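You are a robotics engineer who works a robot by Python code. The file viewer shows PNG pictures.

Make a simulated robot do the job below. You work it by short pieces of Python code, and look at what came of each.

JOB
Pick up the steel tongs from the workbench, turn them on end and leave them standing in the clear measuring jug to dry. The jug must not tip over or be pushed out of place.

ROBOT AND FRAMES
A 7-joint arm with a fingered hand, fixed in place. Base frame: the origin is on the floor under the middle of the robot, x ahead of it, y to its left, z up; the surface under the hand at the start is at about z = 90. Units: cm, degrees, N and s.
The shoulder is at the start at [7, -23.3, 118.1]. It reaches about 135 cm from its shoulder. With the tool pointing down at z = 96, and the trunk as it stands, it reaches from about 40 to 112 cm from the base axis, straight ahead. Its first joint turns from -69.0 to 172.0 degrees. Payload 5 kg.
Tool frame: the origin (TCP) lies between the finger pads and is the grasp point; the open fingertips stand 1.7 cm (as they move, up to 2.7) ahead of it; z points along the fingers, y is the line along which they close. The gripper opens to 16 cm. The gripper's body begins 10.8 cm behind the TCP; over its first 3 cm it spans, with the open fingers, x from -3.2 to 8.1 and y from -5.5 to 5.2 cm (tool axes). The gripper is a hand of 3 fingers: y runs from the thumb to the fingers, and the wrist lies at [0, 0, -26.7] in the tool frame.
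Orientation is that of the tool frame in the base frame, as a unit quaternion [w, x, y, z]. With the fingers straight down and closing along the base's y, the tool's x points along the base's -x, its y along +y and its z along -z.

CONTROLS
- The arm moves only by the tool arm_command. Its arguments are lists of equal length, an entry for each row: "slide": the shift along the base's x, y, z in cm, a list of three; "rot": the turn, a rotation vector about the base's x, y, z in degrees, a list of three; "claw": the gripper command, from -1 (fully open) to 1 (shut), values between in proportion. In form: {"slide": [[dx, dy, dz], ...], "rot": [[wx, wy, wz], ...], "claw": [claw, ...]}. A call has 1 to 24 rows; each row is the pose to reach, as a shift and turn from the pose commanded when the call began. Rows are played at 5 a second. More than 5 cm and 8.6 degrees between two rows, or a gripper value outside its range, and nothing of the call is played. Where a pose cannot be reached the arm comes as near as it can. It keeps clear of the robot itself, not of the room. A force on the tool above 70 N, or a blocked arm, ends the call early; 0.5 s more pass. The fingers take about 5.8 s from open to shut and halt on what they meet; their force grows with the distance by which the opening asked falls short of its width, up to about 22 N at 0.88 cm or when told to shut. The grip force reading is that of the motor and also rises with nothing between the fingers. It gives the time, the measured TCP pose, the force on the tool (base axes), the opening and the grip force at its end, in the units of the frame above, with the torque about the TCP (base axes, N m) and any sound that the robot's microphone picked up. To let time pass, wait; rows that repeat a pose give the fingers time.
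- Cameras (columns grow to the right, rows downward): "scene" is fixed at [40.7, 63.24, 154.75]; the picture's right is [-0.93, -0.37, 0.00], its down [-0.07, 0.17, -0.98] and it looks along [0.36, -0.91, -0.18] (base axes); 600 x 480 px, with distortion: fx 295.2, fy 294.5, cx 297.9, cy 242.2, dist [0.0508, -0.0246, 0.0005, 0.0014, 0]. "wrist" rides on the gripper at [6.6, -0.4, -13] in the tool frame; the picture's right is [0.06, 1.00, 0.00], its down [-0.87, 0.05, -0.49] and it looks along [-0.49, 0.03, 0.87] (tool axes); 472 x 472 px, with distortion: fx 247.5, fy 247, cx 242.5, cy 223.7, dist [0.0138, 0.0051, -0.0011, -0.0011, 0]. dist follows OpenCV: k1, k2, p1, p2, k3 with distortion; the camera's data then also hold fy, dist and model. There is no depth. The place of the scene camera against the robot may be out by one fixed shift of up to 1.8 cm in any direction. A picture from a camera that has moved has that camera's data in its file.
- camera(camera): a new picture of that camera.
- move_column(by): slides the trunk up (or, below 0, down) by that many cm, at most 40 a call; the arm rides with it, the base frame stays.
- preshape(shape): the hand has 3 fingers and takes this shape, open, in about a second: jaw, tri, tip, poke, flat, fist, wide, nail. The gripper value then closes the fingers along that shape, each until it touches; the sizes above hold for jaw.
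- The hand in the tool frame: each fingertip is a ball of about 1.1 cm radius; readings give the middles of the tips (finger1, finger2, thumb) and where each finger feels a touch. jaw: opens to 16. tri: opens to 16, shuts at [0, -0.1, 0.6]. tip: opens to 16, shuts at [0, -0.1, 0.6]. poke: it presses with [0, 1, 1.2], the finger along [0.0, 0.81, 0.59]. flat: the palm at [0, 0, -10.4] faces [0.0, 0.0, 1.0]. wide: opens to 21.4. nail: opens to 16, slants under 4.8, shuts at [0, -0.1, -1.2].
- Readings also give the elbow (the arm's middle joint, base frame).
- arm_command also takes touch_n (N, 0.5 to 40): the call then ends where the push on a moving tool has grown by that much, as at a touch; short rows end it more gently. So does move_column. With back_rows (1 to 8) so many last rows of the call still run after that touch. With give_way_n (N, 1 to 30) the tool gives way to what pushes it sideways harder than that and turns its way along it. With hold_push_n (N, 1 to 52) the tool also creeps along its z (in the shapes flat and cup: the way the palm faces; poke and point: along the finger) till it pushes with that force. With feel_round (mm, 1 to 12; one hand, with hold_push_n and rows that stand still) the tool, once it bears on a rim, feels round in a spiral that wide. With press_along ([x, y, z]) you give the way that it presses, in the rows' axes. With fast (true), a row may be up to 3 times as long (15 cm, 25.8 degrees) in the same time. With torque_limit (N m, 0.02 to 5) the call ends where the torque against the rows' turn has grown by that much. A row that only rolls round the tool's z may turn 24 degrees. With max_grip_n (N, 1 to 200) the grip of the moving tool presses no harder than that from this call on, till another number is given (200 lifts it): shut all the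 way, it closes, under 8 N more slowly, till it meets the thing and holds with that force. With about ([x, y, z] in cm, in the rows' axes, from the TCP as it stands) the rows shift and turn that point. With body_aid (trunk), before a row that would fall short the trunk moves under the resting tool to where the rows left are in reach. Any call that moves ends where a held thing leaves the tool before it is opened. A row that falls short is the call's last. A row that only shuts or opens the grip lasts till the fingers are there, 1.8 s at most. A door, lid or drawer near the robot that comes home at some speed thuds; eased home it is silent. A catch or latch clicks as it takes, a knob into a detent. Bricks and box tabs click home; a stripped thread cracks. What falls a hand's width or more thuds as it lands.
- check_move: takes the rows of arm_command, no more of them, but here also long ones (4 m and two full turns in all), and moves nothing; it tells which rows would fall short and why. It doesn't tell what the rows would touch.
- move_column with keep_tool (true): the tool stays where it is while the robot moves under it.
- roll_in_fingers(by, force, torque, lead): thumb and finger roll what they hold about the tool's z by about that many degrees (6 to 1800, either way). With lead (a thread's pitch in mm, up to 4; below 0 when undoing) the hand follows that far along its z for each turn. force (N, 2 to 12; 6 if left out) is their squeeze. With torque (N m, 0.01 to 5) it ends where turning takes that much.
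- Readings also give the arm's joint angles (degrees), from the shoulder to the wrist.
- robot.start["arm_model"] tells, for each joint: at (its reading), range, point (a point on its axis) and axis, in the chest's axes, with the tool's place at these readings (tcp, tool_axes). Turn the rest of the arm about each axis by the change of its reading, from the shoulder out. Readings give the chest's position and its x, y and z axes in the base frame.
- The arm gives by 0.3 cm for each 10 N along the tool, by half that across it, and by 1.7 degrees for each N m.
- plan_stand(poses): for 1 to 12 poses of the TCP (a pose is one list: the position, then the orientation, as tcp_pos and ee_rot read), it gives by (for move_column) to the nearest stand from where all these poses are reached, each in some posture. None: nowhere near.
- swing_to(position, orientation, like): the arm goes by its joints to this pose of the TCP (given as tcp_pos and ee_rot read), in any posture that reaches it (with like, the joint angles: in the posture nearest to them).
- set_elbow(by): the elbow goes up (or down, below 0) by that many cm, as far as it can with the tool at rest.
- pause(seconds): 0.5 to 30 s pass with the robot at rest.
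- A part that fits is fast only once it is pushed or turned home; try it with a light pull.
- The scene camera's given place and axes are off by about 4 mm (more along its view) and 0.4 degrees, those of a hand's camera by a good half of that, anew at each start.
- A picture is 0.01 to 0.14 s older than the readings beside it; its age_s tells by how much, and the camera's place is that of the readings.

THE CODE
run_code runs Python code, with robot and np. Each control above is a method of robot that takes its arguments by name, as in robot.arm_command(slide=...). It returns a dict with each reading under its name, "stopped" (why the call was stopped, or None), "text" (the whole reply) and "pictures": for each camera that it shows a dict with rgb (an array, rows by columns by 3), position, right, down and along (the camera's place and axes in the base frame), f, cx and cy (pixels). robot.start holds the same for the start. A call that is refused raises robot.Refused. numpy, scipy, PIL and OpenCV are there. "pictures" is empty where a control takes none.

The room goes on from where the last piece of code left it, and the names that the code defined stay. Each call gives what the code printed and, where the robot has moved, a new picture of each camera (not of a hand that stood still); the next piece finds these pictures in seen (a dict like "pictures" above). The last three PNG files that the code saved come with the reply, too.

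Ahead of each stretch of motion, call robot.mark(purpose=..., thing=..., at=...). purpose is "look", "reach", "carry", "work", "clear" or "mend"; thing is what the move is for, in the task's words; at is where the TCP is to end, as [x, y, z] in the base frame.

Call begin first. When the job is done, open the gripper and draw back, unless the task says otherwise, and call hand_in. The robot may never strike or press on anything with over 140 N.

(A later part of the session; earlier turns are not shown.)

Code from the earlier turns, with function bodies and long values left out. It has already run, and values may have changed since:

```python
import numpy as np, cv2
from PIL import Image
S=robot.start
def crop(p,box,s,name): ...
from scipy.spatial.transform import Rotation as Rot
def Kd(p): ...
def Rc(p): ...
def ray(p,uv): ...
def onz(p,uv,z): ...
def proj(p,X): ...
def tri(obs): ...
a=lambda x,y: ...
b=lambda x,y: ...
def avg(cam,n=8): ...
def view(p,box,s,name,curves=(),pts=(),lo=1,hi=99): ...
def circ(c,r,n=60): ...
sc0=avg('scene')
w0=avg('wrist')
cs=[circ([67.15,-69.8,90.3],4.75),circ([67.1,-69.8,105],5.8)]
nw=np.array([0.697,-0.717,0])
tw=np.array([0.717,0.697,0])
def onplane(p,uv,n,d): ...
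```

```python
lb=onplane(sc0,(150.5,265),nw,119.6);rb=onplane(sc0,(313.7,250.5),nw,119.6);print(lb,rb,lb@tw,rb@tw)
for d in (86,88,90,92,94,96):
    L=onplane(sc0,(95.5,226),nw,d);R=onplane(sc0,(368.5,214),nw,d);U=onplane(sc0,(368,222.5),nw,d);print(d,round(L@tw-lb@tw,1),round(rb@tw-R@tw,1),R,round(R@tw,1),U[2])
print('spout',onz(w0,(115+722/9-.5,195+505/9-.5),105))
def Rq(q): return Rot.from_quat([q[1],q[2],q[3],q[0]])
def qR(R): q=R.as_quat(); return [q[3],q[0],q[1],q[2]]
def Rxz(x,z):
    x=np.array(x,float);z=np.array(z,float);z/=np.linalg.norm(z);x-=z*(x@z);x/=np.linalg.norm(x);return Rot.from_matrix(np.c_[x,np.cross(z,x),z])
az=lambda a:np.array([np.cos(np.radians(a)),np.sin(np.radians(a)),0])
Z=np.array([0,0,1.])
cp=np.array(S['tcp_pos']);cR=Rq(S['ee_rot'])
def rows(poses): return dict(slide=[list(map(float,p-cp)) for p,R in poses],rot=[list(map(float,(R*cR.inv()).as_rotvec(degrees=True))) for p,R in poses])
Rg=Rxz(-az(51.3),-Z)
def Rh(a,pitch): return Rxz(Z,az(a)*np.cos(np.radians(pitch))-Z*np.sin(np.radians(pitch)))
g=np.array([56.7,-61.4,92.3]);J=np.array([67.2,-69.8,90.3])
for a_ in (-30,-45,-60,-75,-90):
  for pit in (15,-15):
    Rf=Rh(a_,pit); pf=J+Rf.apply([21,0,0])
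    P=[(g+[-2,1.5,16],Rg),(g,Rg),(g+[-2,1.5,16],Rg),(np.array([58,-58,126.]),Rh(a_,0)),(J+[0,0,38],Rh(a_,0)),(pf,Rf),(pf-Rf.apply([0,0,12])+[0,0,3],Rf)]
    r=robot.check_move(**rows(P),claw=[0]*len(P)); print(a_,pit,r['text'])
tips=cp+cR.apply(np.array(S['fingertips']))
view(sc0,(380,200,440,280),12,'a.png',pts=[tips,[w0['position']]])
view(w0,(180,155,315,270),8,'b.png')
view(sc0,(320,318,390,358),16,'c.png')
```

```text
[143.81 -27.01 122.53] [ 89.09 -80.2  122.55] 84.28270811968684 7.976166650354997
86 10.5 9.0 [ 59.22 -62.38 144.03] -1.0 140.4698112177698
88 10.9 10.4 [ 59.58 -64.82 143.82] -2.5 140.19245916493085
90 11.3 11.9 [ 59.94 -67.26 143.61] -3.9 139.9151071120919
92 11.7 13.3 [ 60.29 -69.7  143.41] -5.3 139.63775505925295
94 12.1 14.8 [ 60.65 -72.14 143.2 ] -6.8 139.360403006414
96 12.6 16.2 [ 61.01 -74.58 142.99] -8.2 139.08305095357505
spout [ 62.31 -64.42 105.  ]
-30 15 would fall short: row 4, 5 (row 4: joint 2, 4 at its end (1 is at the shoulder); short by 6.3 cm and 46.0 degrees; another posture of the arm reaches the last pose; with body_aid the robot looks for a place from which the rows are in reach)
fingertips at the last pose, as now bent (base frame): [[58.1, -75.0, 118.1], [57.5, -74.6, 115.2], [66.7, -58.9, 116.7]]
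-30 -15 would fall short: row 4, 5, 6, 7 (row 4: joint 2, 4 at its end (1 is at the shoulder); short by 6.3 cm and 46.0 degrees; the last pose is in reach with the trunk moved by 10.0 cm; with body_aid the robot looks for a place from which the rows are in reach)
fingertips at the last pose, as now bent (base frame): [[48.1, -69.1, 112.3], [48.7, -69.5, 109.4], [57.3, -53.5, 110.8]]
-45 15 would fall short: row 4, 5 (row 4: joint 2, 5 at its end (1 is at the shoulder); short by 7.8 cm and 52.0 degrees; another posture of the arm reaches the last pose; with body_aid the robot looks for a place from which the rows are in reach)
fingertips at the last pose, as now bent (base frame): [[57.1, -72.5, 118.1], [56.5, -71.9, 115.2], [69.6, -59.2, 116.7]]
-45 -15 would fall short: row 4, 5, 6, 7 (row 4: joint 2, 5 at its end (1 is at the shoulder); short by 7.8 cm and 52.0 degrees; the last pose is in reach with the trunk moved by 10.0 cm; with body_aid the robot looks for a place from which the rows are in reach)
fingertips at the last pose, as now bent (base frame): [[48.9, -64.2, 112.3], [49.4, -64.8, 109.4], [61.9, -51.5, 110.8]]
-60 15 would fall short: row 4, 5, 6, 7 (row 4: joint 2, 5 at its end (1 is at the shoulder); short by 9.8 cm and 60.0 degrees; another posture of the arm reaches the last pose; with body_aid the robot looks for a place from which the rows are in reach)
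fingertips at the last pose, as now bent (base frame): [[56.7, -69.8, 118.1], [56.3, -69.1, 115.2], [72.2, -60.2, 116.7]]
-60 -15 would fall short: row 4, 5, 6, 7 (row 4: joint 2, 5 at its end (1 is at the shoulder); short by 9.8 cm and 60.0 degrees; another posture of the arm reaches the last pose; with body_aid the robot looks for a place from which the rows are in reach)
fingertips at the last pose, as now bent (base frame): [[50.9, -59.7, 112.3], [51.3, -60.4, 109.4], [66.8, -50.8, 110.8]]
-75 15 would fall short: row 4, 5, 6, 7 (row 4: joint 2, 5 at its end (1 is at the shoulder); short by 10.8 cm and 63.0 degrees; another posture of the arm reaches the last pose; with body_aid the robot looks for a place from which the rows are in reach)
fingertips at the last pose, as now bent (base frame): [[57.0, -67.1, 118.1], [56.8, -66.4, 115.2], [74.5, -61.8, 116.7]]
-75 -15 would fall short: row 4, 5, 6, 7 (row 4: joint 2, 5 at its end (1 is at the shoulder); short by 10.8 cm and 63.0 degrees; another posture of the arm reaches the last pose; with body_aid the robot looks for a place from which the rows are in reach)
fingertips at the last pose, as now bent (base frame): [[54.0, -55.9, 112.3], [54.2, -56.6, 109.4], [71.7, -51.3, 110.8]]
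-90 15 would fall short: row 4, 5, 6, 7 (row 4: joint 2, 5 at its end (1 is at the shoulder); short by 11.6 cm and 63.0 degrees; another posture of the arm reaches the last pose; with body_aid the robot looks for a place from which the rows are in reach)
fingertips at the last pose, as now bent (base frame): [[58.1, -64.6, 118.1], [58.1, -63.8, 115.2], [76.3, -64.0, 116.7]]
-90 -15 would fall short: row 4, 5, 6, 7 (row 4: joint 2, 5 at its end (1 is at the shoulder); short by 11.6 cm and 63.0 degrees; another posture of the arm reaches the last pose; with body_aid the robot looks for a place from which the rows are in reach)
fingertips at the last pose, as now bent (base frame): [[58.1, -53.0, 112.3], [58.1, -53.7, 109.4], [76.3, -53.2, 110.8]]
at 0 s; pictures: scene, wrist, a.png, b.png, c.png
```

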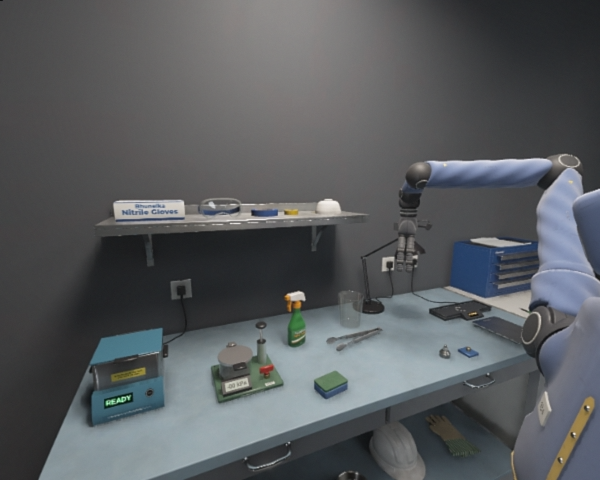

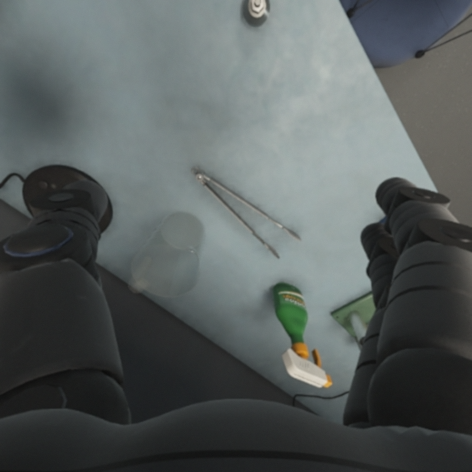

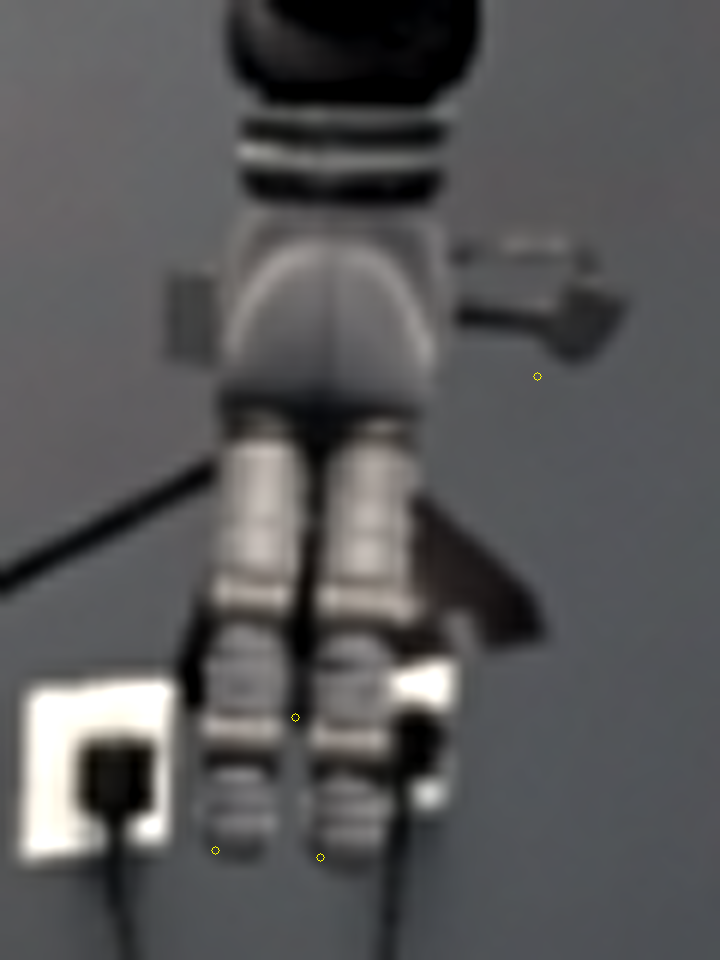

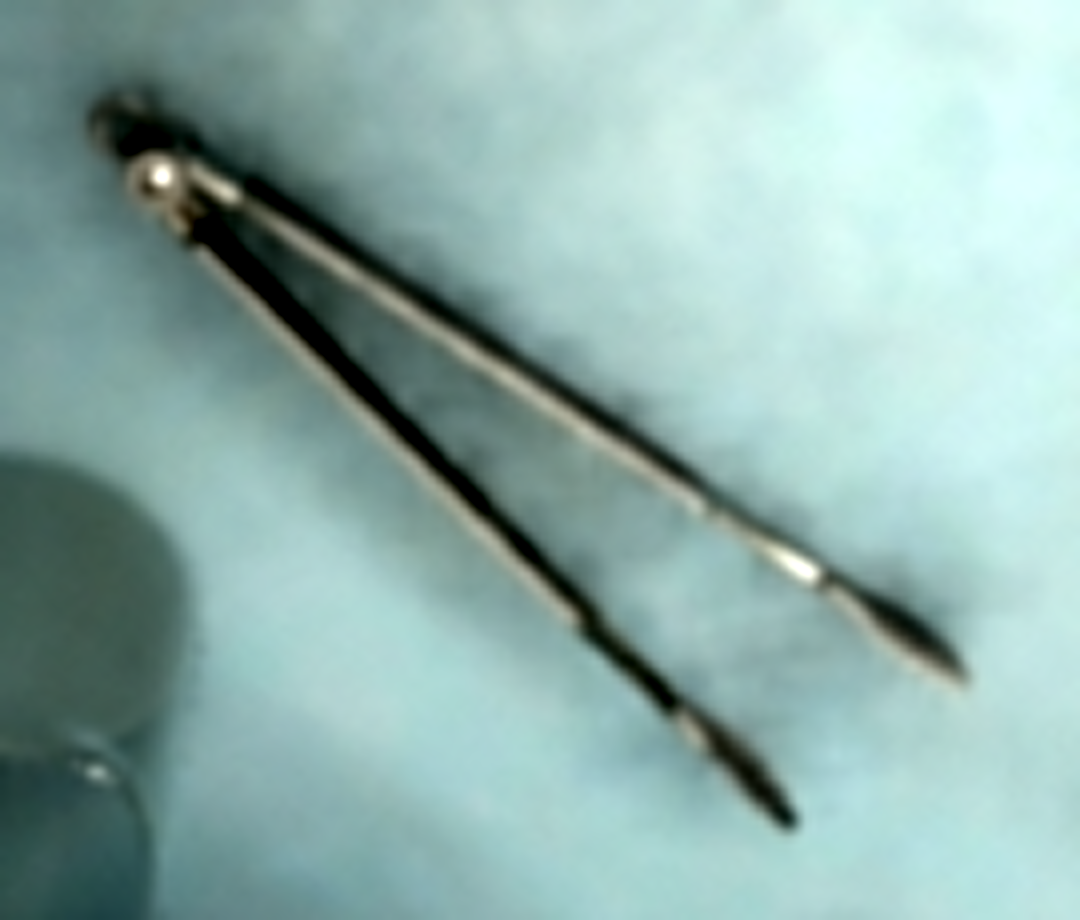

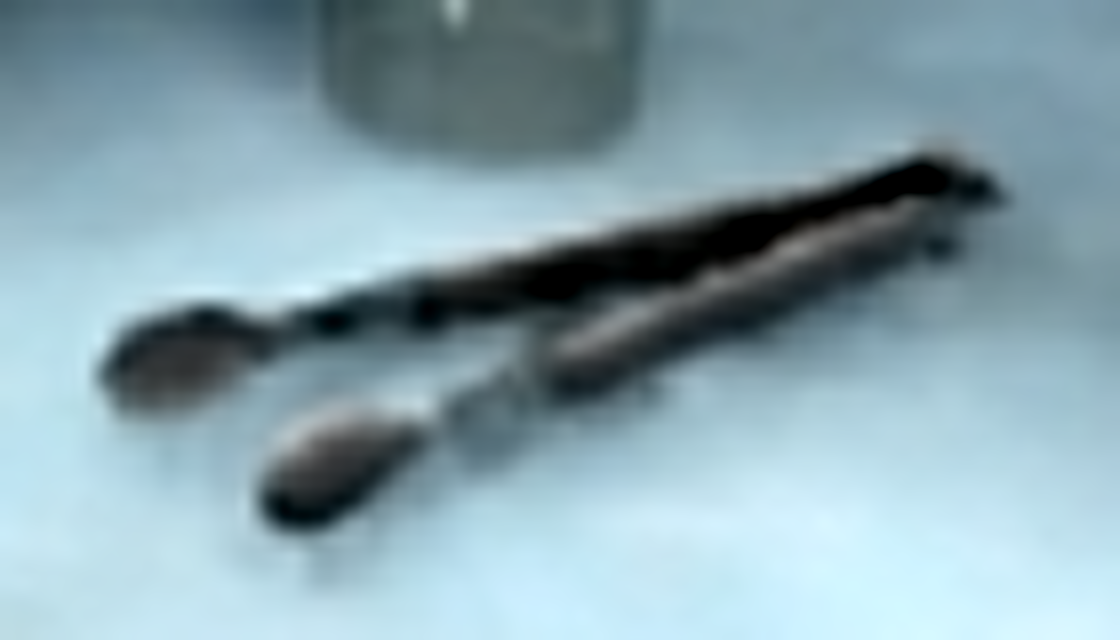

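```python
from scipy.optimize import least_squares
M=S['arm_model'];q0=np.array(M['at']);PT=np.array(M['point']);AX=np.array(M['axis']);AX/=np.linalg.norm(AX,axis=1)[:,None];RG=np.array(M['range'])
CA=np.array(S['chest axes']).T;CP=np.array(S['chest position'])
def rod(a,t):
    K=np.array([[0,-a[2],a[1]],[a[2],0,-a[0]],[-a[1],a[0],0]]);return np.eye(3)+np.sin(t)*K+(1-np.cos(t))*K@K
T0=np.array(M['tcp']);TA=np.array(M['tool_axes']).T
def fk(q,h=0):
    R=CA.copy();t=CP+[0,0,h];pts=[];axs=[]
    for i in range(7):
        pts.append(R@PT[i]+t);axs.append(R@AX[i])
        Ri=rod(AX[i],np.radians(q[i]-q0[i]));t=t+R@(PT[i]-Ri@PT[i]);R=R@Ri
    return R@T0+t,R@TA,np.array(pts),np.array(axs)
def ik(p,R,q,h=0,it=60,mid=0.0):
    q=np.array(q,float);Rm=R.as_matrix()
    for k in range(it):
        P,Q,pts,axs=fk(q,h);e=np.r_[p-P,30*cv2.Rodrigues(Rm@Q.T)[0][:,0]]
        if np.linalg.norm(e)<0.03 and (mid==0 or k>4):break
        Jm=np.r_[np.cross(axs,P-pts).T,30*axs.T];free=np.ones(7,bool)
        en=e*min(1,10/np.linalg.norm(e))
        u=(q-RG.mean(1))/(RG[:,1]-RG[:,0])*2
        for _ in range(3):
            Jf=Jm*free;Ji=Jf.T@np.linalg.inv(Jf@Jf.T+1.0*np.eye(6));dq=Ji@en
            if mid and k<4: dq+=(np.eye(7)-Ji@Jf)@(-mid*u**5*free)
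            qn=q+np.degrees(dq);bad=((qn<RG[:,0])&(q<=RG[:,0]+1e-6))|((qn>RG[:,1])&(q>=RG[:,1]-1e-6))
            if not (bad&free).any():break
            free&=~bad
        q=np.clip(qn,RG[:,0],RG[:,1])
    return q,np.linalg.norm(e)
print(fk(q0)[0],fk(q0)[2])
rng=np.random.default_rng(0)
def sols(p,R,h=0,n=40):
    out=[]
    for _ in range(n):
        q,e=ik(p,R,rng.uniform(RG[:,0],RG[:,1]),h)
        if e<0.1: out.append(q)
    return sorted(out,key=lambda q:q[1])
np.set_printoptions(precision=1,suppress=True,linewidth=150)
for h in (0,15):
  for n,p,R in [('grasp',g,Rg),('above -45',J+[0,0,38],Rh(-45,0)),('above -90',J+[0,0,38],Rh(-90,0)),('above 0',J+[0,0,38],Rh(0,0)),('final',J+Rh(-45,15).apply([21,0,0]),Rh(-45,15))]:
    s=sols(p,R,h);print(h,n,len(s))
    for q in s[::max(1,len(s)//5)]+s[-1:]: print('   ',q,'elbow',fk(q,h)[2][3],'w5',fk(q,h)[2][4])
```

```text
[ 44.03 -56.89 126.01] [[  6.88 -14.53 118.17]
 [  6.88 -23.33 118.16]
 [  3.76 -34.75 130.15]
 [  0.1  -61.34 159.12]
 [ 41.21 -50.22 158.85]
 [ 44.02 -56.78 152.69]
 [ 44.02 -56.8  147.19]]
0 grasp 16
    [104.1  -8.3  92.5 113.3  84.   12.6  23.4] elbow [ 61.3 -18.9 131.7] w5 [ 54.7 -60.8 128.2]
    [118.8  -5.8 108.8 115.   63.8  19.6  19.8] elbow [ 56.7 -21.2 144.2] w5 [ 53.7 -60.4 127.9]
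    [143.2   9.2 136.5 117.1  21.1  27.7   8. ] elbow [ 42.  -34.9 160.6] w5 [ 52.9 -59.2 127.3]
    [-19.2 110.   15.1 113.8 -77.4  15.1 -19.8] elbow [ 16.9 -75.8 136. ] w5 [ 55.4 -59.3 128.1]
    [-15.3 127.3  -5.2 115.7 -53.2  22.5 -14.6] elbow [ 19.4 -68.2 149.7] w5 [ 54.5 -58.5 127.7]
    [-20.7 146.5 -20.7 117.  -23.8  27.5  -6.2] elbow [ 26.5 -55.4 160. ] w5 [ 53.6 -58.3 127.3]
    [-20.7 146.5 -20.7 117.  -23.8  27.5  -6.2] elbow [ 26.5 -55.4 160. ] w5 [ 53.6 -58.3 127.3]
0 above -45 27
    [131.1 -22.9 114.7 132.2   6.3 -54.5 -42.6] elbow [ 47.9  -4.7 151.9] w5 [ 48.4 -43.1 133.5]
    [ 68.  -12.5  43.1 131.3  59.6 -60.3 -15.9] elbow [ 59.3 -13.7 100. ] w5 [ 50.6 -42.1 130.5]
    [ 54.    6.9  23.2 130.5  82.3 -65.   -7.8] elbow [ 53.9 -31.5  88.3] w5 [ 51.5 -42.1 129.5]
    [ 39.7  32.5  32.3 130.5 -81.5 -90.5 172. ] elbow [ 38.9 -55.2  84.6] w5 [ 41.8 -57.6 127. ]
    [ 95.1  85.4 -94.3 130.4  84.  -90.8  95.7] elbow [ 15.1 -79.  118.6] w5 [ 47.8 -51.7 118.9]
    [ -4.4 139.3  -5.5 131.2 -61.6 -60.7 -77. ] elbow [ 13.9 -60.3 160.1] w5 [ 46.4 -46.4 136.3]
    [ -5.  141.8  -7.2 131.3 -59.2 -60.3 -76. ] elbow [ 14.4 -58.4 161.5] w5 [ 46.4 -46.2 136.2]
0 above -90 16
    [ 66.6 -22.9  41.5 114.1  43.9   6.1   5.6] elbow [56.4 -3.8 99.8] w5 [ 66.2 -33.7 128.4]
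    [ 65.6 -21.8  39.7 113.9  45.9   5.7   6.2] elbow [56.4 -4.7 98.9] w5 [ 66.3 -33.7 128.4]
    [136.9 -17.4 146.7 113.5 -53.1   3.7 -27.4] elbow [ 46.2  -8.5 155.6] w5 [ 66.6 -33.7 128. ]
    [ 59.4 -12.8  27.5 113.   59.9   1.6  10.3] elbow [ 56.1 -12.6  93. ] w5 [ 66.9 -33.7 128.4]
    [ 56.4  -5.9  19.6 112.2  69.7  -1.8  12.7] elbow [ 55.5 -18.9  90.2] w5 [ 67.5 -33.7 128.2]
    [ 53.8   5.1   8.3 110.8  84.   -7.7  15.4] elbow [ 54.2 -28.9  88.1] w5 [ 68.4 -33.8 128. ]
    [ 53.8   5.1   8.3 110.8  84.   -7.7  15.4] elbow [ 54.2 -28.9  88.1] w5 [ 68.4 -33.8 128. ]
0 above 0 19
    [ 159.2   23.   116.8  119.9   83.9  -25.5 -145.9] elbow [ 26.3 -48.3 164.7] w5 [ 32.  -73.2 130.6]
    [ 165.8   26.2  120.1  120.4   75.8  -22.9 -147.2] elbow [ 20.7 -51.1 165.1] w5 [ 31.8 -72.9 130.3]
    [ 22.5  48.4  50.8 120.3 -78.3 -23.7 171.3] elbow [ 22.5 -67.3  86.7] w5 [ 31.9 -73.5 127.7]
    [  90.1  111.   -75.5  123.   -13.9  -10.9 -172. ] elbow [ -9.9 -77.1 119.1] w5 [ 31.3 -71.6 128.6]
    [  89.9  111.1  -75.5  123.   -13.8  -10.9 -172. ] elbow [ -9.9 -77.  119.1] w5 [ 31.3 -71.6 128.6]
    [  46.2  120.6  -53.7  123.    11.1  -10.8 -164.2] elbow [-10.3 -73.2 137.8] w5 [ 31.3 -71.5 128.8]
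    [  -1.9  146.7  -54.6  121.4   60.4  -18.5 -150.2] elbow [ 10.5 -56.7 163.3] w5 [ 31.6 -72.4 129.8]
    [  -1.9  146.7  -54.6  121.4   60.4  -18.5 -150.2] elbow [ 10.5 -56.7 163.3] w5 [ 31.6 -72.4 129.8]
0 final 32
    [ 95.7 -22.4  90.4 125.4  31.6 -52.4 -30.4] elbow [ 60.   -5.4 123.5] w5 [ 54.1 -47.6 122.6]
    [ 19.5  39.6  29.1 124.3 -61.2 -85.1 172. ] elbow [ 24.1 -60.6  79.6] w5 [ 45.4 -61.2 116.4]
    [ 15.   49.8   3.8 124.4  59.6 -85.   80.5] elbow [ 19.9 -66.4  84.3] w5 [ 51.7 -52.1 108.8]
    [ 18.8  53.4  -3.3 123.4  78.7 -86.1  66.9] elbow [ 21.3 -68.3  87.5] w5 [ 53.4 -50.8 109.3]
    [ 112.1   86.4 -102.   123.5  -76.5  -66.8 -111.8] elbow [ 13.8 -79.2 120.1] w5 [ 49.5 -56.6 126.2]
    [-16.3 136.9 -11.  125.1 -42.5 -54.8 -86.5] elbow [ 21.8 -62.2 156. ] w5 [ 50.8 -52.8 126.3]
    [-20.  146.6 -16.5 125.3 -35.  -53.1 -80.8] elbow [ 26.1 -55.2 160.4] w5 [ 51.2 -52.1 126.1]
15 grasp 22
    [ 90.2  -7.7  96.4 110.8  84.   -2.   25.6] elbow [ 63.  -19.6 133. ] w5 [ 57.  -61.5 128.4]
    [ 94.6  -7.  101.3 111.4  78.3   0.4  24.7] elbow [ 63.  -20.1 137. ] w5 [ 56.6 -61.4 128.4]
    [131.8  17.3 144.3 115.1  16.5  15.7   7. ] elbow [ 48.4 -42.1 166.2] w5 [ 54.5 -60.1 128.1]
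    [ 91.7  82.4 -98.  110.8 -84.   -2.  -23. ] elbow [ 18.  -78.5 133. ] w5 [ 56.9 -61.7 128.4]
    [-43.8 103.4  28.7 112.  -71.7   3.  -20.8] elbow [ 19.5 -77.6 141.5] w5 [ 56.4 -61.  128.4]
    [-38.6 146.9 -21.9 115.2  -9.7  16.1  -2.1] elbow [ 38.5 -55.2 167.1] w5 [ 54.7 -59.7 128. ]
    [-38.7 147.  -22.  115.2  -9.6  16.1  -2. ] elbow [ 38.5 -55.1 167.2] w5 [ 54.7 -59.7 128. ]
15 above -45 28
    [ 56.2 -22.9  63.6 133.1   4.3 -58.5  29.1] elbow [ 51.9  -4.6 105.1] w5 [ 49.8 -42.5 124.4]
    [ 16.7  24.5  15.1 132.5  53.6 -63.2  58.9] elbow [ 24.9 -47.5  85.7] w5 [ 48.4 -44.9 121.1]
    [ 146.6   87.7 -142.4  132.   -69.3  -85.4 -112.5] elbow [ 11.9 -79.4 135.3] w5 [ 45.2 -53.  137. ]
    [   4.9  108.5  -20.7  133.1   -6.9  -83.7 -149.2] elbow [  9.  -77.  149.9] w5 [ 41.9 -55.9 133.1]
    [-15.1 120.8 -22.9 132.4  56.4 -84.7 172. ] elbow [ 17.4 -72.3 158.8] w5 [ 41.1 -56.9 127. ]
    [-15.3 121.1 -22.9 132.4  56.8 -84.7 172. ] elbow [ 17.6 -72.2 159. ] w5 [ 41.1 -56.9 127. ]
    [-22.1 126.1 -23.  131.9  73.2 -85.7 163.9] elbow [ 22.1 -69.6 161.4] w5 [ 41.4 -56.8 125.7]
15 above -90 12
    [ 51.6 -22.4  40.5 114.8  44.9   5.4  19.6] elbow [ 50.1  -4.2 102.6] w5 [ 66.4 -33.7 128.6]
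    [119.5 -22.  140.1 114.8 -45.6   5.2 -10.6] elbow [ 54.4  -4.5 156.7] w5 [ 66.3 -33.7 128.1]
    [ 48.1 -17.9  33.9 114.4  52.3   3.5  21.9] elbow [49.2 -8.1 99.3] w5 [ 66.7 -33.7 128.5]
    [123.1 -17.3 146.9 114.3 -53.2   3.2 -12.9] elbow [ 54.   -8.6 160.2] w5 [ 66.7 -33.7 128.2]
    [ 42.6  -7.7  21.5 113.3  67.3  -1.2  25.8] elbow [ 47.3 -17.2  94.5] w5 [ 67.4 -33.7 128.2]
    [ 41.8  -5.4  19.1 113.1  70.3  -2.3  26.4] elbow [ 46.9 -19.2  93.8] w5 [ 67.5 -33.7 128.1]
    [ 39.3   4.9   8.6 111.8  83.8  -7.8  28.9] elbow [ 45.2 -28.7  92.3] w5 [ 68.3 -33.8 127.7]
15 above 0 26
    [ 21.7  28.6  60.3 120.9 -83.9 -25.9 153. ] elbow [ 26.3 -53.1  89.5] w5 [ 32.  -73.5 126.4]
    [-15.3  49.   52.5 123.1 -41.9 -15.2 161.7] elbow [ -0.  -67.7  99.2] w5 [ 31.4 -72.1 127.5]
    [ 117.1  115.  -112.4  123.9   -6.6  -11.6  172. ] elbow [-10.8 -75.7 122.5] w5 [ 31.3 -71.7 128. ]
    [  11.7  122.6  -56.   122.9   48.3  -16.4 -172. ] elbow [  3.3 -72.3 160.6] w5 [ 31.5 -72.4 128.7]
    [  -5.7  130.1  -53.   122.1   63.4  -19.9 -168.4] elbow [ 12.5 -68.2 166.7] w5 [ 31.7 -72.9 128.9]
    [ -22.6  139.1  -54.1  121.    81.1  -25.  -165.3] elbow [ 24.4 -62.4 169.7] w5 [ 32.  -73.6 129.3]
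    [ -22.6  139.1  -54.1  121.    81.1  -25.  -165.3] elbow [ 24.4 -62.4 169.7] w5 [ 32.  -73.6 129.3]
15 final 35
    [ 92.5 -20.6 112.3 123.1  -6.7 -55.8  -5.1] elbow [ 60.7  -6.8 134.1] w5 [ 54.8 -46.4 119.5]
    [ 20.    2.9  33.3 122.7  30.7 -61.   57.4] elbow [ 29.  -28.2  81.6] w5 [ 51.6 -47.9 112. ]
    [-12.8  67.7   4.3 122.9  23.8 -74.  146.9] elbow [  5.9 -75.4 111.8] w5 [ 44.8 -58.1 113.4]
    [ -51.5   87.8   35.4  123.1   -8.1  -74.9 -162.1] elbow [  8.8 -79.5 130.8] w5 [ 45.5 -60.4 120.8]
    [ 130.6   92.3 -146.5  123.1   -8.8  -74.9 -161.7] elbow [  8.8 -79.5 130.7] w5 [ 45.6 -60.4 120.9]
    [-30.9 121.5  -2.7 122.4 -38.5 -70.  -96.8] elbow [ 25.1 -71.3 156.3] w5 [ 51.5 -55.5 126.8]
at 0 s; pictures: none, as the robot has not moved
```

```python
for a_ in (5,-5,-10,-15,-20,-25):
  for mid in ([58,-62,129.],[62,-65,129.]):
    Rf=Rh(a_,16); pf=J+Rf.apply([21,0,0])
    P=[(g+[-2,1.5,16],Rg),(g,Rg),(g+[-2,1.5,16],Rg),(np.array(mid),Rh(a_,0)),(J+[0,0,38],Rh(a_,0)),(pf,Rf),(pf-Rf.apply([0,0,12])+[0,0,3],Rf)]
    r=robot.check_move(**rows(P),claw=[0]*len(P)); print(a_,mid,r['text'].split('\n')[0])
print(r.keys())
```

```text
5 [58, -62, 129.0] would fall short: row 4, 5, 7 (row 4: joint 1, 7 at its end (1 is at the shoulder); short by 1.2 cm and 12.0 degrees; another posture of the arm reaches the last pose; with body_aid the robot looks for a place from which the rows are in reach)
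5 [62, -65, 129.0] would fall short: row 4, 5, 7 (row 4: joint 1, 7 at its end (1 is at the shoulder); short by 1.0 cm and 9.0 degrees; another posture of the arm reaches the last pose; with body_aid the robot looks for a place from which the rows are in reach)
-5 [58, -62, 129.0] would fall short: row 4 (row 4: joint 2, 4 at its end (1 is at the shoulder); short by 8.6 cm and 59.0 degrees; another posture of the arm reaches the last pose; with body_aid the robot looks for a place from which the rows are in reach)
-5 [62, -65, 129.0] every row is in reach
-10 [58, -62, 129.0] would fall short: row 4 (row 4: joint 2, 4 at its end (1 is at the shoulder); short by 8.2 cm and 55.0 degrees; another posture of the arm reaches the last pose; with body_aid the robot looks for a place from which the rows are in reach)
-10 [62, -65, 129.0] every row is in reach
-15 [58, -62, 129.0] would fall short: row 4 (row 4: joint 2, 4 at its end (1 is at the shoulder); short by 7.5 cm and 50.0 degrees; another posture of the arm reaches the last pose; with body_aid the robot looks for a place from which the rows are in reach)
-15 [62, -65, 129.0] every row is in reach
-20 [58, -62, 129.0] would fall short: row 4 (row 4: joint 2, 4 at its end (1 is at the shoulder); short by 6.9 cm and 45.0 degrees; another posture of the arm reaches the last pose; with body_aid the robot looks for a place from which the rows are in reach)
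-20 [62, -65, 129.0] every row is in reach
-25 [58, -62, 129.0] would fall short: row 4 (row 4: joint 2, 4 at its end (1 is at the shoulder); short by 6.5 cm and 41.0 degrees; another posture of the arm reaches the last pose; with body_aid the robot looks for a place from which the rows are in reach)
-25 [62, -65, 129.0] every row is in reach
dict_keys(['stopped', 'text', 'every row is in reach', 'fingertips at the last pose, as now bent (base frame)', 'pictures'])
at 0 s; pictures: scene, wrist
```

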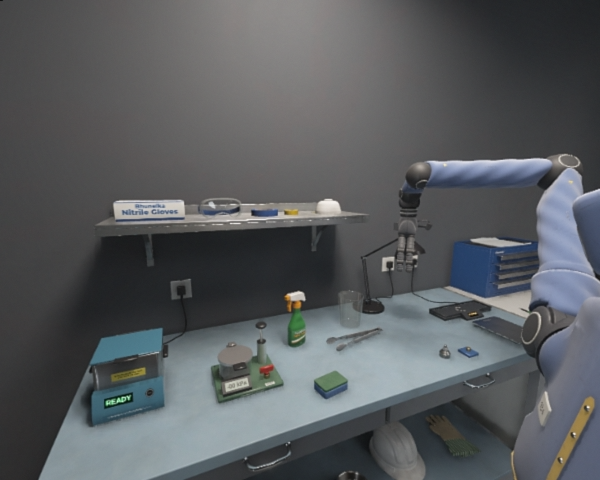

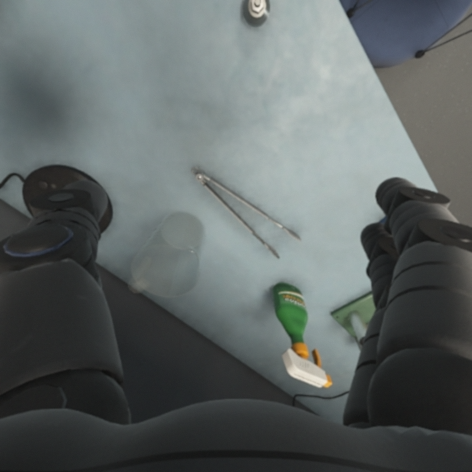

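```python
from scipy.spatial.transform import Slerp
np.set_printoptions(precision=2,suppress=True,linewidth=150)
claw_of=lambda w:1-2*w/16.
def ease(n): t=np.arange(1,n+1)/n; return t*t*(3-2*t)
def play(poses,claw,**kw):
    global cp,cR,last
    if np.isscalar(claw): claw=[claw]*len(poses)
    r=robot.arm_command(**rows(poses),claw=[float(c) for c in claw],**kw); last=r
    if r['stopped']: cp=np.array(r['tcp_pos']);cR=Rq(r['ee_rot'])
    else: cp,cR=np.array(poses[-1][0]),poses[-1][1]
    print(r['text']); return r
def line(p,R,n,p0=None,R0=None):
    p0=cp if p0 is None else p0;R0=cR if R0 is None else R0
    sl=Slerp([0,1],Rot.concatenate([R0,R])); return [(p0+(np.array(p)-p0)*s,sl(min(s,1.))) for s in ease(n)]
d=az(51.3);lat=az(51.3-90)
Rg=Rxz(-d,-Z+np.tan(np.radians(5))*lat+np.tan(np.radians(3))*d)
g=np.array([53.6,-65.3,92.5])+5*d
hov=g-Rg.apply([0,0,12.5])-1.2*lat
q,e=ik(hov,Rg,q0);print(hov,q,e,fk(q)[2][3:])
P=line(hov,Rg,19)
print(robot.check_move(**rows(P),claw=[0]*len(P))['text'])
robot.mark(purpose='reach',thing='steel tongs',at=list(map(float,g)))
r=play(P,claw_of(5.5))
```

```text
[ 54.53 -60.48 104.94] [  2.07 124.83  -3.56 119.2  -65.54  25.54 -16.55] 0.0007860310523180785 [[  9.48 -69.56 150.16]
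 [ 48.68 -56.65 139.66]
 [ 51.85 -60.11 131.48]
 [ 52.4  -60.18 126.01]]
every row is in reach
fingertips at the last pose, as now bent (base frame): [[46.5, -56.0, 103.5], [48.4, -53.6, 103.7], [61.6, -66.1, 105.4]]
clock: 4.8
tcp_pos: [54.29, -60.34, 105.05]
ee_rot: [0.043, -0.433, 0.9, -0.027]
ft_force: [-0.4, -0.1, -0.4]
wrist_torque: [0.0, -0.02, 0.01]
width: 5.47
grip_force: 0.1
shape: jaw
fingertips: [[1.54, 3.78, 0.59], [-1.49, 3.78, 0.65], [0.02, -3.96, 0.4]]
joint angles: [2.6, 129.1, -6.6, 120.7, -60.4, 27.1, -14.7]
elbow: [9.29, -67.37, 153.58]
joints allow a turn about the tool's z of: [190.0, -160.0]
trunk travel left (down, up): [-57.1, 36.9]
chest position: [0.23, -0.61, 118.12]
chest axes: [[1.0, 0.0001, -0.002], [0.0, 1.0, 0.0055], [0.002, -0.0055, 1.0]]
at 5 s; pictures: scene, wrist
```

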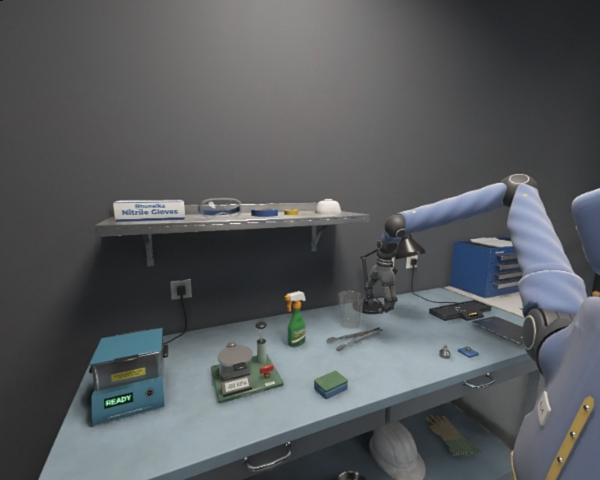

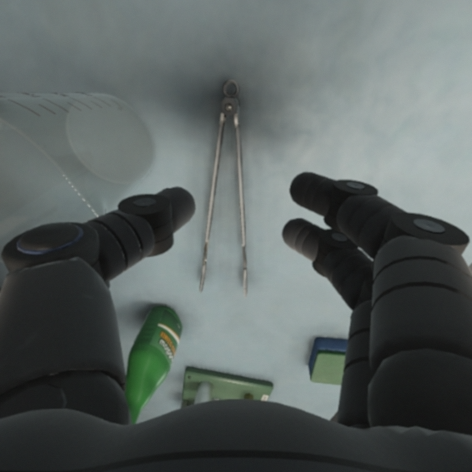

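```python
w1=avg('wrist');sc1=avg('scene')
cs=[circ([67.3,-69.8,90.3],4.75),circ([67.1,-69.8,105],5.8)]
view(w1,(0,50,300,320),4,'a.png',cs,pts=[[[62.3,-64.4,105],[53.62,-65.29,92.62],[72.42,-47.21,91.98],[67.09,-43.03,91.85]]],lo=10)
view(w1,(175,70,285,305),6,'b.png')
view(sc1,(320,230,430,360),9,'c.png',pts=[np.array(last['tcp_pos'])+Rq(last['ee_rot']).apply(np.array(last['fingertips']))])
```

```text
at 5 s; pictures: a.png, b.png, c.png
```

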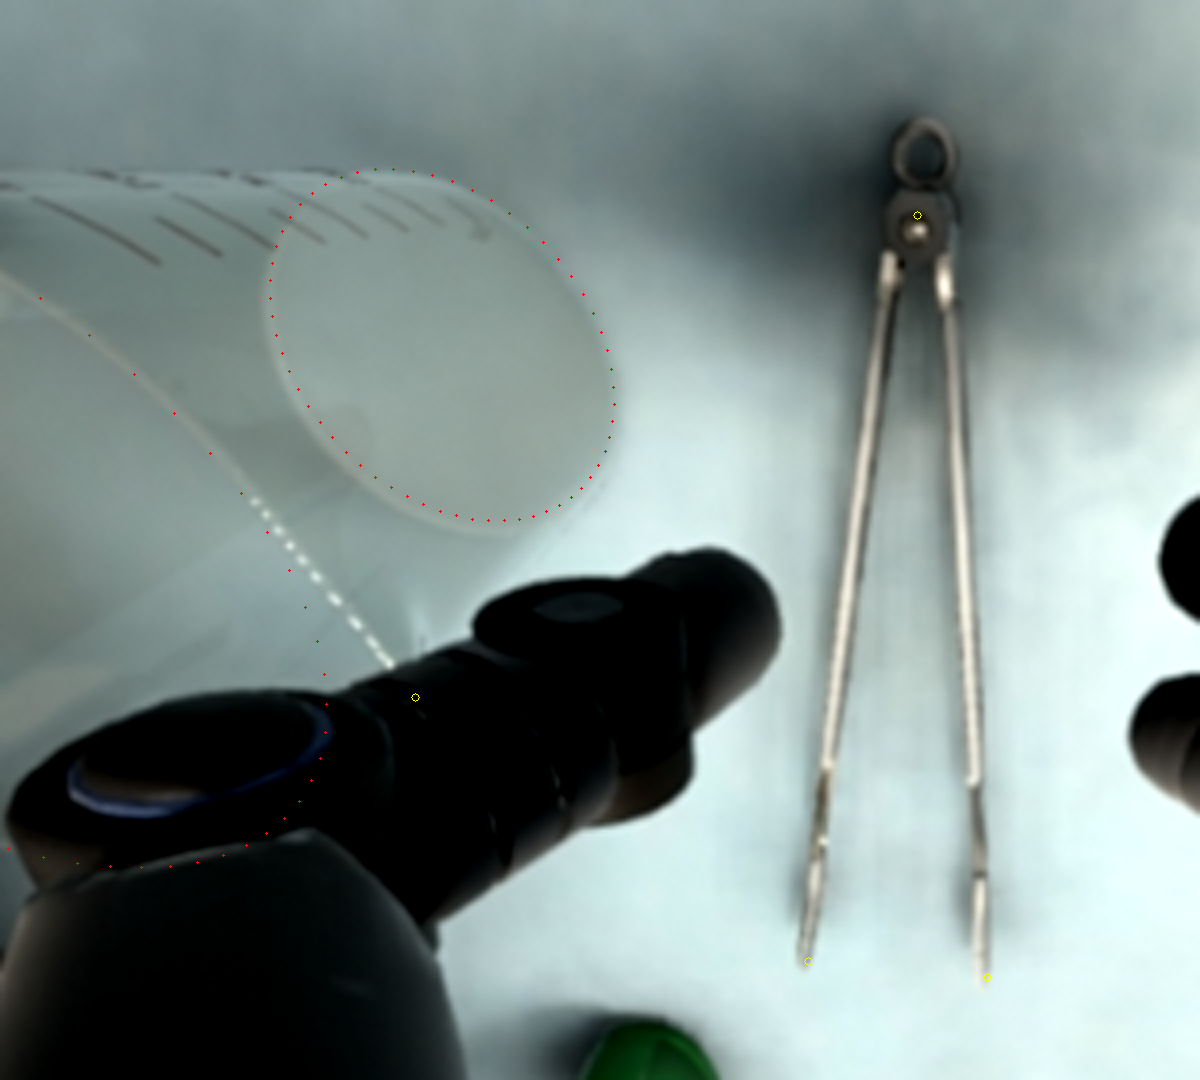

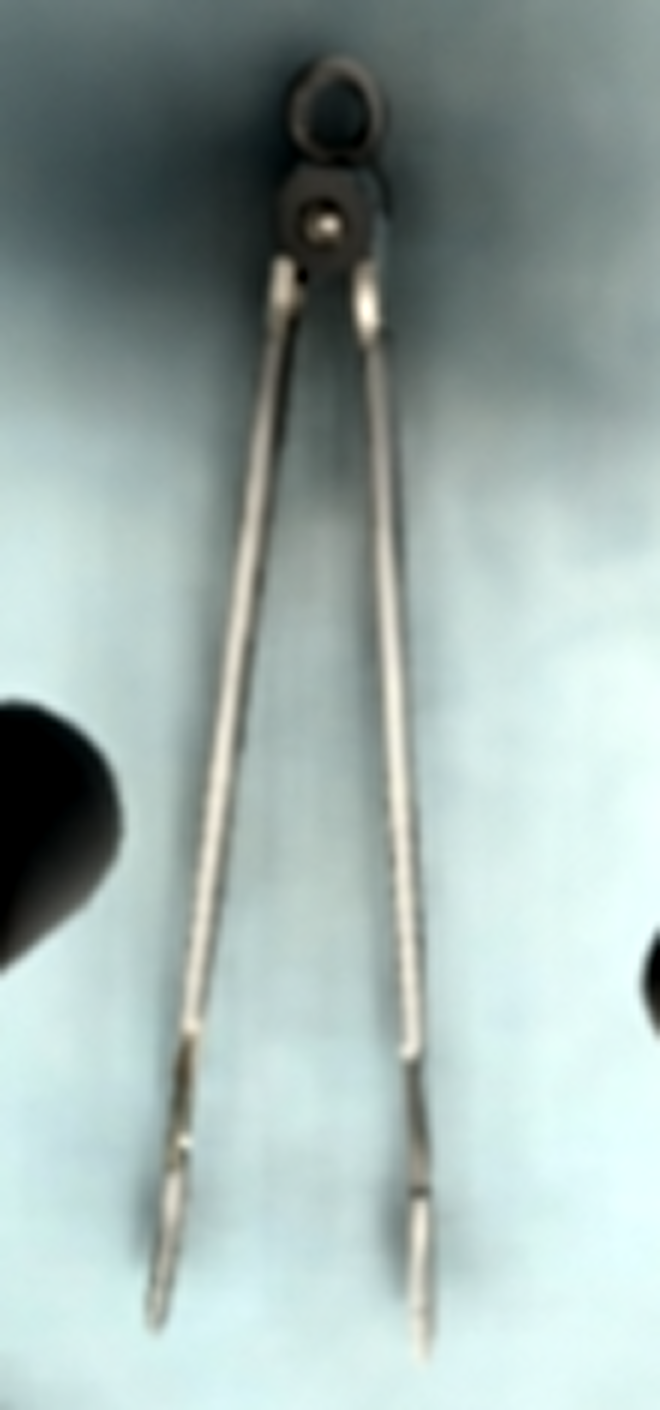

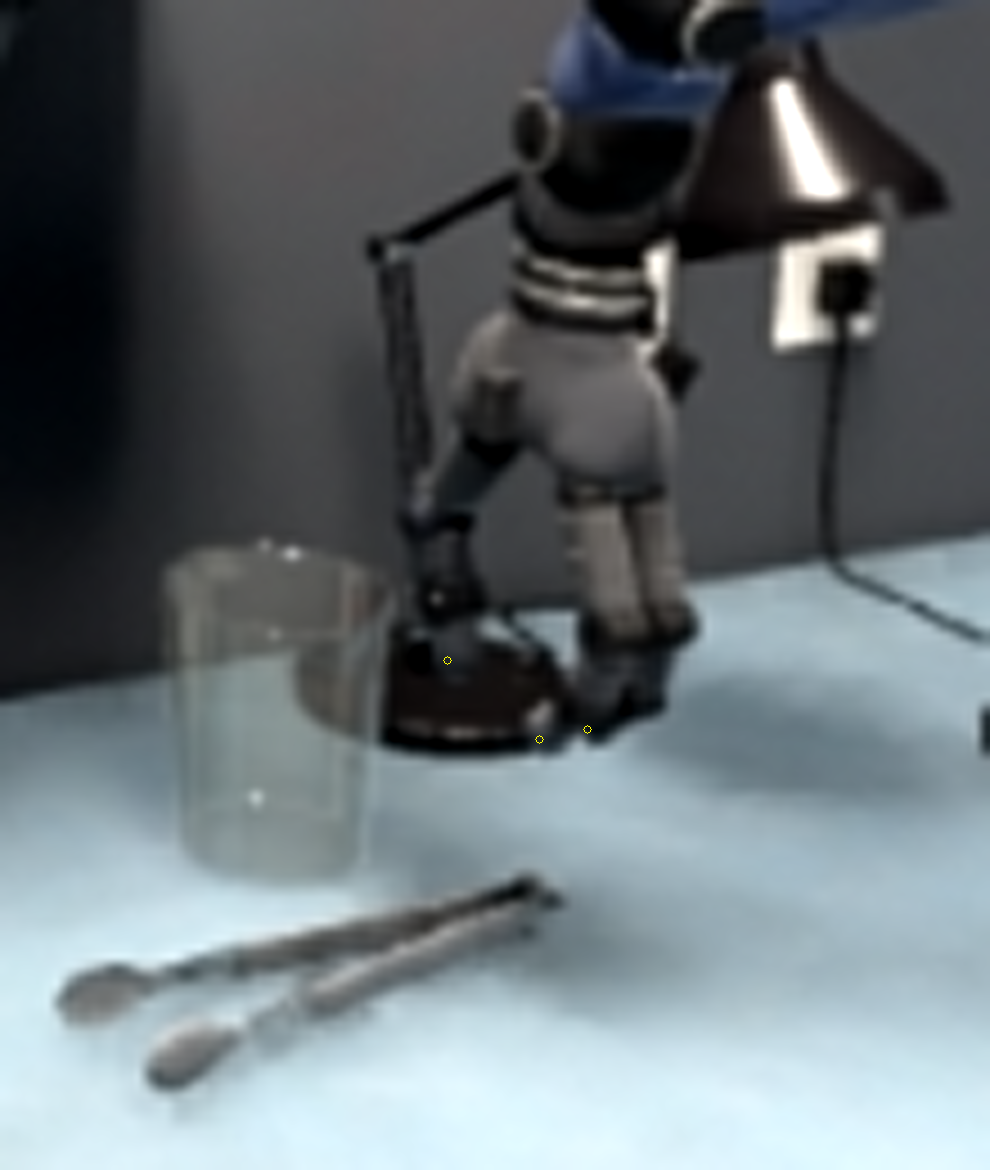

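```python
def C(x0,y0,s): return lambda x,y:(x0+(x+.5)/s-.5,y0+(y+.5)/s-.5)
A0=C(180,155,8);A1=C(175,70,6);AS=C(320,318,16)
F={}
for n,u0,u1,us in [('rivet',(157,182),(324,222),(935,160)),('ringend',(95,100),(338,55),(1008,195)),('farEnd',(578,622),(191,1033),(425,278)),('nearEnd',(703,508),(410,1056),(545,335)),('farOval',(676,712),(176,1168),(280,325)),('nearOval',(825,588),(420,1195),(425,425)),('farTip',(798,828),(154,1332),(100,375)),('nearTip',(970,684),(424,1360),(260,497))]:
    X,e=tri([(w0,A0(*u0)),(w1,A1(*u1))]);X3,e3=tri([(w0,A0(*u0)),(w1,A1(*u1)),(sc0,AS(*us))]);F[n]=X3
    print(n,X,e,X3,e3)
# thumb outline in the tool frame
Rt=Rq(last['ee_rot']);pt=np.array(last['tcp_pos'])
def toolray(p,uv,pt,Rt):
    o,v=ray(p,uv);return Rt.inv().apply(o-pt),Rt.inv().apply(v)
B=C(0,50,4)
for n,uv,x in [('knuckle',B(200,755),1.3),('kn outer',B(8,815),1.1),('distal',B(578,607),1.1),('distal outer',B(475,625),1.0),('tip',B(708,620),0)]:
    o,v=toolray(w1,uv,pt,Rt);print(n,o+v*(x-o[0])/v[0])
print(proj(w1,pt+Rt.apply(np.array(last['fingertips']))),B(708,620))
o,v=toolray(w0,(38,241),np.array(S['tcp_pos']),Rq(S['ee_rot']));print('knuckle open',o+v*(1.3-o[0])/v[0])
view(w1,(130,150,380,290),5,'a.png',pts=[pt+Rt.apply(np.array(last['fingertips']))],lo=0,hi=70)
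```

```text
rivet [ 53.57 -65.14  93.7 ] [0.05, 0.05] [ 53.62 -65.17  93.16] [0.12, 0.1, 0.17]
ringend [ 52.38 -66.86  91.58] [0.1, 0.1] [ 52.09 -66.84  91.74] [0.18, 0.33, 0.48]
farEnd [ 65.49 -54.22  92.83] [0.05, 0.05] [ 65.51 -54.17  92.63] [0.14, 0.06, 0.19]
nearEnd [ 61.92 -51.22  92.66] [0.02, 0.02] [ 61.67 -51.36  93.06] [0.1, 0.08, 0.07]
farOval [ 68.59 -51.18  92.32] [0.04, 0.04] [ 68.65 -51.12  92.13] [0.12, 0.05, 0.14]
nearOval [ 64.3  -47.57  92.25] [0.09, 0.09] [ 64.15 -47.57  92.2 ] [0.25, 0.07, 0.32]
farTip [ 72.63 -47.17  92.17] [0.03, 0.03] [ 72.53 -47.14  92.05] [0.12, 0.18, 0.3]
nearTip [ 67.21 -43.09  92.3 ] [0.01, 0.01] [ 67.21 -42.97  92.04] [0.16, 0.15, 0.3]
knuckle [ 1.3  -6.94 -5.42]
kn outer [ 1.1  -8.05 -6.14]
distal [ 1.1  -5.   -1.46]
distal outer [ 1.   -6.09 -1.93]
tip [ 0.   -3.93  0.66]
[[307.81 188.9 ]
 [298.48 232.57]
 [175.08 206.14]] (176.625, 204.625)
knuckle open [ 1.3  -7.43 -5.72]
at 5 s; pictures: a.png
```

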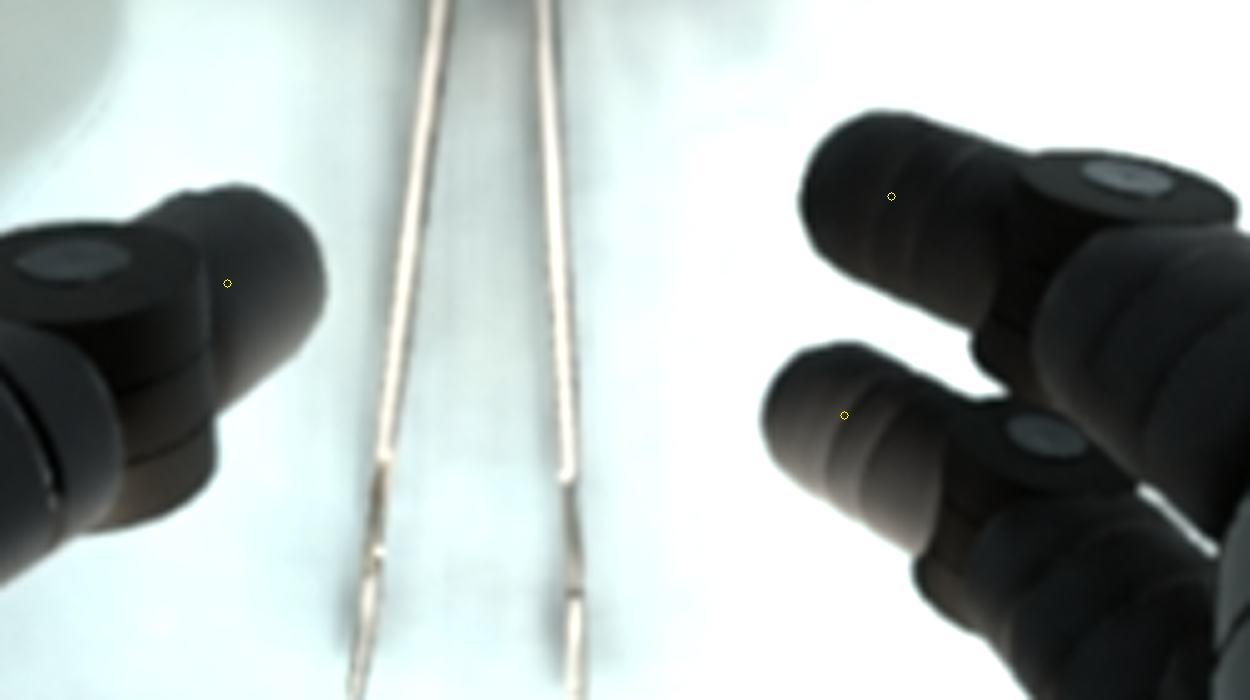

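```python
H=np.array([53.6,-65.17,0]);d=az(51.0);lat=az(-39.0)
J=np.array([67.25,-69.75,90.4])
th=np.radians(np.arange(0,360,3.));zz=np.arange(90.4,105.3,0.4);TH,ZZ=np.meshgrid(th,zz)
dth=np.abs((np.degrees(TH)-132+180)%360-180)
RR=4.85+(ZZ-90.4)/14.6*1.05+1.6*np.clip((ZZ-100)/5,0,1)*np.clip(1.1-dth/32,0,1)
JUG=np.c_[(J[0]+RR*np.cos(TH)).ravel(),(J[1]+RR*np.sin(TH)).ravel(),ZZ.ravel()]
from scipy.spatial import cKDTree
JT=cKDTree(JUG)
def hand(w):
    ty=w/2+1.2;ky=np.interp(w,[0,5.5,10,16],[5.9,6.95,7.6,7.6]);dy=np.interp(w,[0,5.5,16],[2.9,5.0,8.7])
    out=[]
    for x,sg in((0,-1),(1.5,1),(-1.5,1)):
        c=np.array([[x,sg*4.3,-16],[x,sg*4.4,-11],[x,sg*ky,-5.45],[x,sg*dy,-1.5],[x,sg*ty,0.55]]);rr=[1.4,1.4,1.4,1.2,1.1]
        for i in range(4):
            for s in np.linspace(0,1,7): out.append([*(c[i]*(1-s)+c[i+1]*s),rr[i]*(1-s)+rr[i+1]*s])
    for y in(-2.4,0,2.2):
        for z in(-12,-14,-16): out.append([0,y,z,3.3])
    out+= [[7.3,-0.4,-14.3,2.2],[7,0,-16.5,1.8],[-3.8,0,-14.5,1.8],[0,0,-21,4],[0,0,-26.7,5]]
    return np.array(out)
def clr(p,R,Hd,T=None): T=T or JT; return float((T.query(p+R.apply(Hd[:,:3]))[0]-Hd[:,3]).min())
Rg=Rxz(-az(52),-Z+np.tan(np.radians(7))*lat+np.tan(np.radians(2))*d)
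g=H+4.7*d-0.65*lat+Z*92.35
def bez(Ps,t):
    Ps=[np.array(p,float) for p in Ps]
    while len(Ps)>1: Ps=[a*(1-t)+b*t for a,b in zip(Ps[:-1],Ps[1:])]
    return Ps[0]
L=lambda s,l,z:H+s*d+l*lat+z*Z
n=16;sl=Slerp([0,0.4,1],Rot.concatenate([cR,Rg,Rg]))
P=[(bez([cp,L(3.8,-3.3,100.5),L(3.8,-4.0,96),L(4.5,-1.0,94.5),g],t),sl(min(t,1))) for t in ease(n)]
for p,R in P: print(round((p-H)@d,1),round((p-H)@lat,1),round(p[2],1),'clear',round(clr(p,R,hand(5.5)),2),'tips',[(round(float((t-H)@lat),1),round(float(t[2]),1)) for t in p+R.apply(np.array(last['fingertips']))])
print(robot.check_move(**rows(P),claw=[0]*len(P))['text'])
```

```text
4.2 -2.3 104.7 clear 2.84 tips [(-6.0, 103.7), (-6.0, 103.8), (1.7, 104.7)]
4.2 -2.4 104.2 clear 2.78 tips [(-6.1, 103.2), (-6.1, 103.3), (1.6, 104.1)]
4.1 -2.6 103.3 clear 2.66 tips [(-6.3, 102.3), (-6.3, 102.4), (1.4, 103.3)]
4.0 -2.8 102.2 clear 2.49 tips [(-6.5, 101.2), (-6.5, 101.2), (1.2, 102.2)]
4.0 -3.0 100.9 clear 2.21 tips [(-6.6, 99.9), (-6.7, 99.9), (1.0, 101.0)]
4.0 -3.0 99.6 clear 1.9 tips [(-6.7, 98.5), (-6.7, 98.6), (0.9, 99.7)]
4.0 -3.0 98.3 clear 1.87 tips [(-6.6, 97.2), (-6.7, 97.2), (1.0, 98.4)]
4.1 -2.8 97.1 clear 1.95 tips [(-6.4, 96.0), (-6.5, 96.0), (1.2, 97.2)]
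4.2 -2.4 96.0 clear 1.93 tips [(-6.1, 94.9), (-6.1, 94.9), (1.6, 96.1)]
4.3 -2.0 95.1 clear 1.79 tips [(-5.6, 94.0), (-5.7, 94.0), (2.0, 95.2)]
4.4 -1.5 94.3 clear 1.59 tips [(-5.2, 93.2), (-5.2, 93.2), (2.4, 94.4)]
4.5 -1.2 93.7 clear 1.41 tips [(-4.8, 92.6), (-4.9, 92.6), (2.8, 93.7)]
4.6 -0.9 93.1 clear 1.27 tips [(-4.5, 92.0), (-4.6, 92.1), (3.1, 93.2)]
4.7 -0.7 92.7 clear 1.13 tips [(-4.4, 91.6), (-4.4, 91.7), (3.2, 92.8)]
4.7 -0.7 92.4 clear 1.08 tips [(-4.3, 91.3), (-4.4, 91.4), (3.3, 92.5)]
4.7 -0.6 92.4 clear 1.07 tips [(-4.3, 91.3), (-4.4, 91.3), (3.3, 92.4)]
every row is in reach
fingertips at the last pose, as now bent (base frame): [[52.1, -59.9, 91.4], [53.9, -57.5, 91.5], [59.0, -63.4, 92.5]]
at 5 s; pictures: scene, wrist
```

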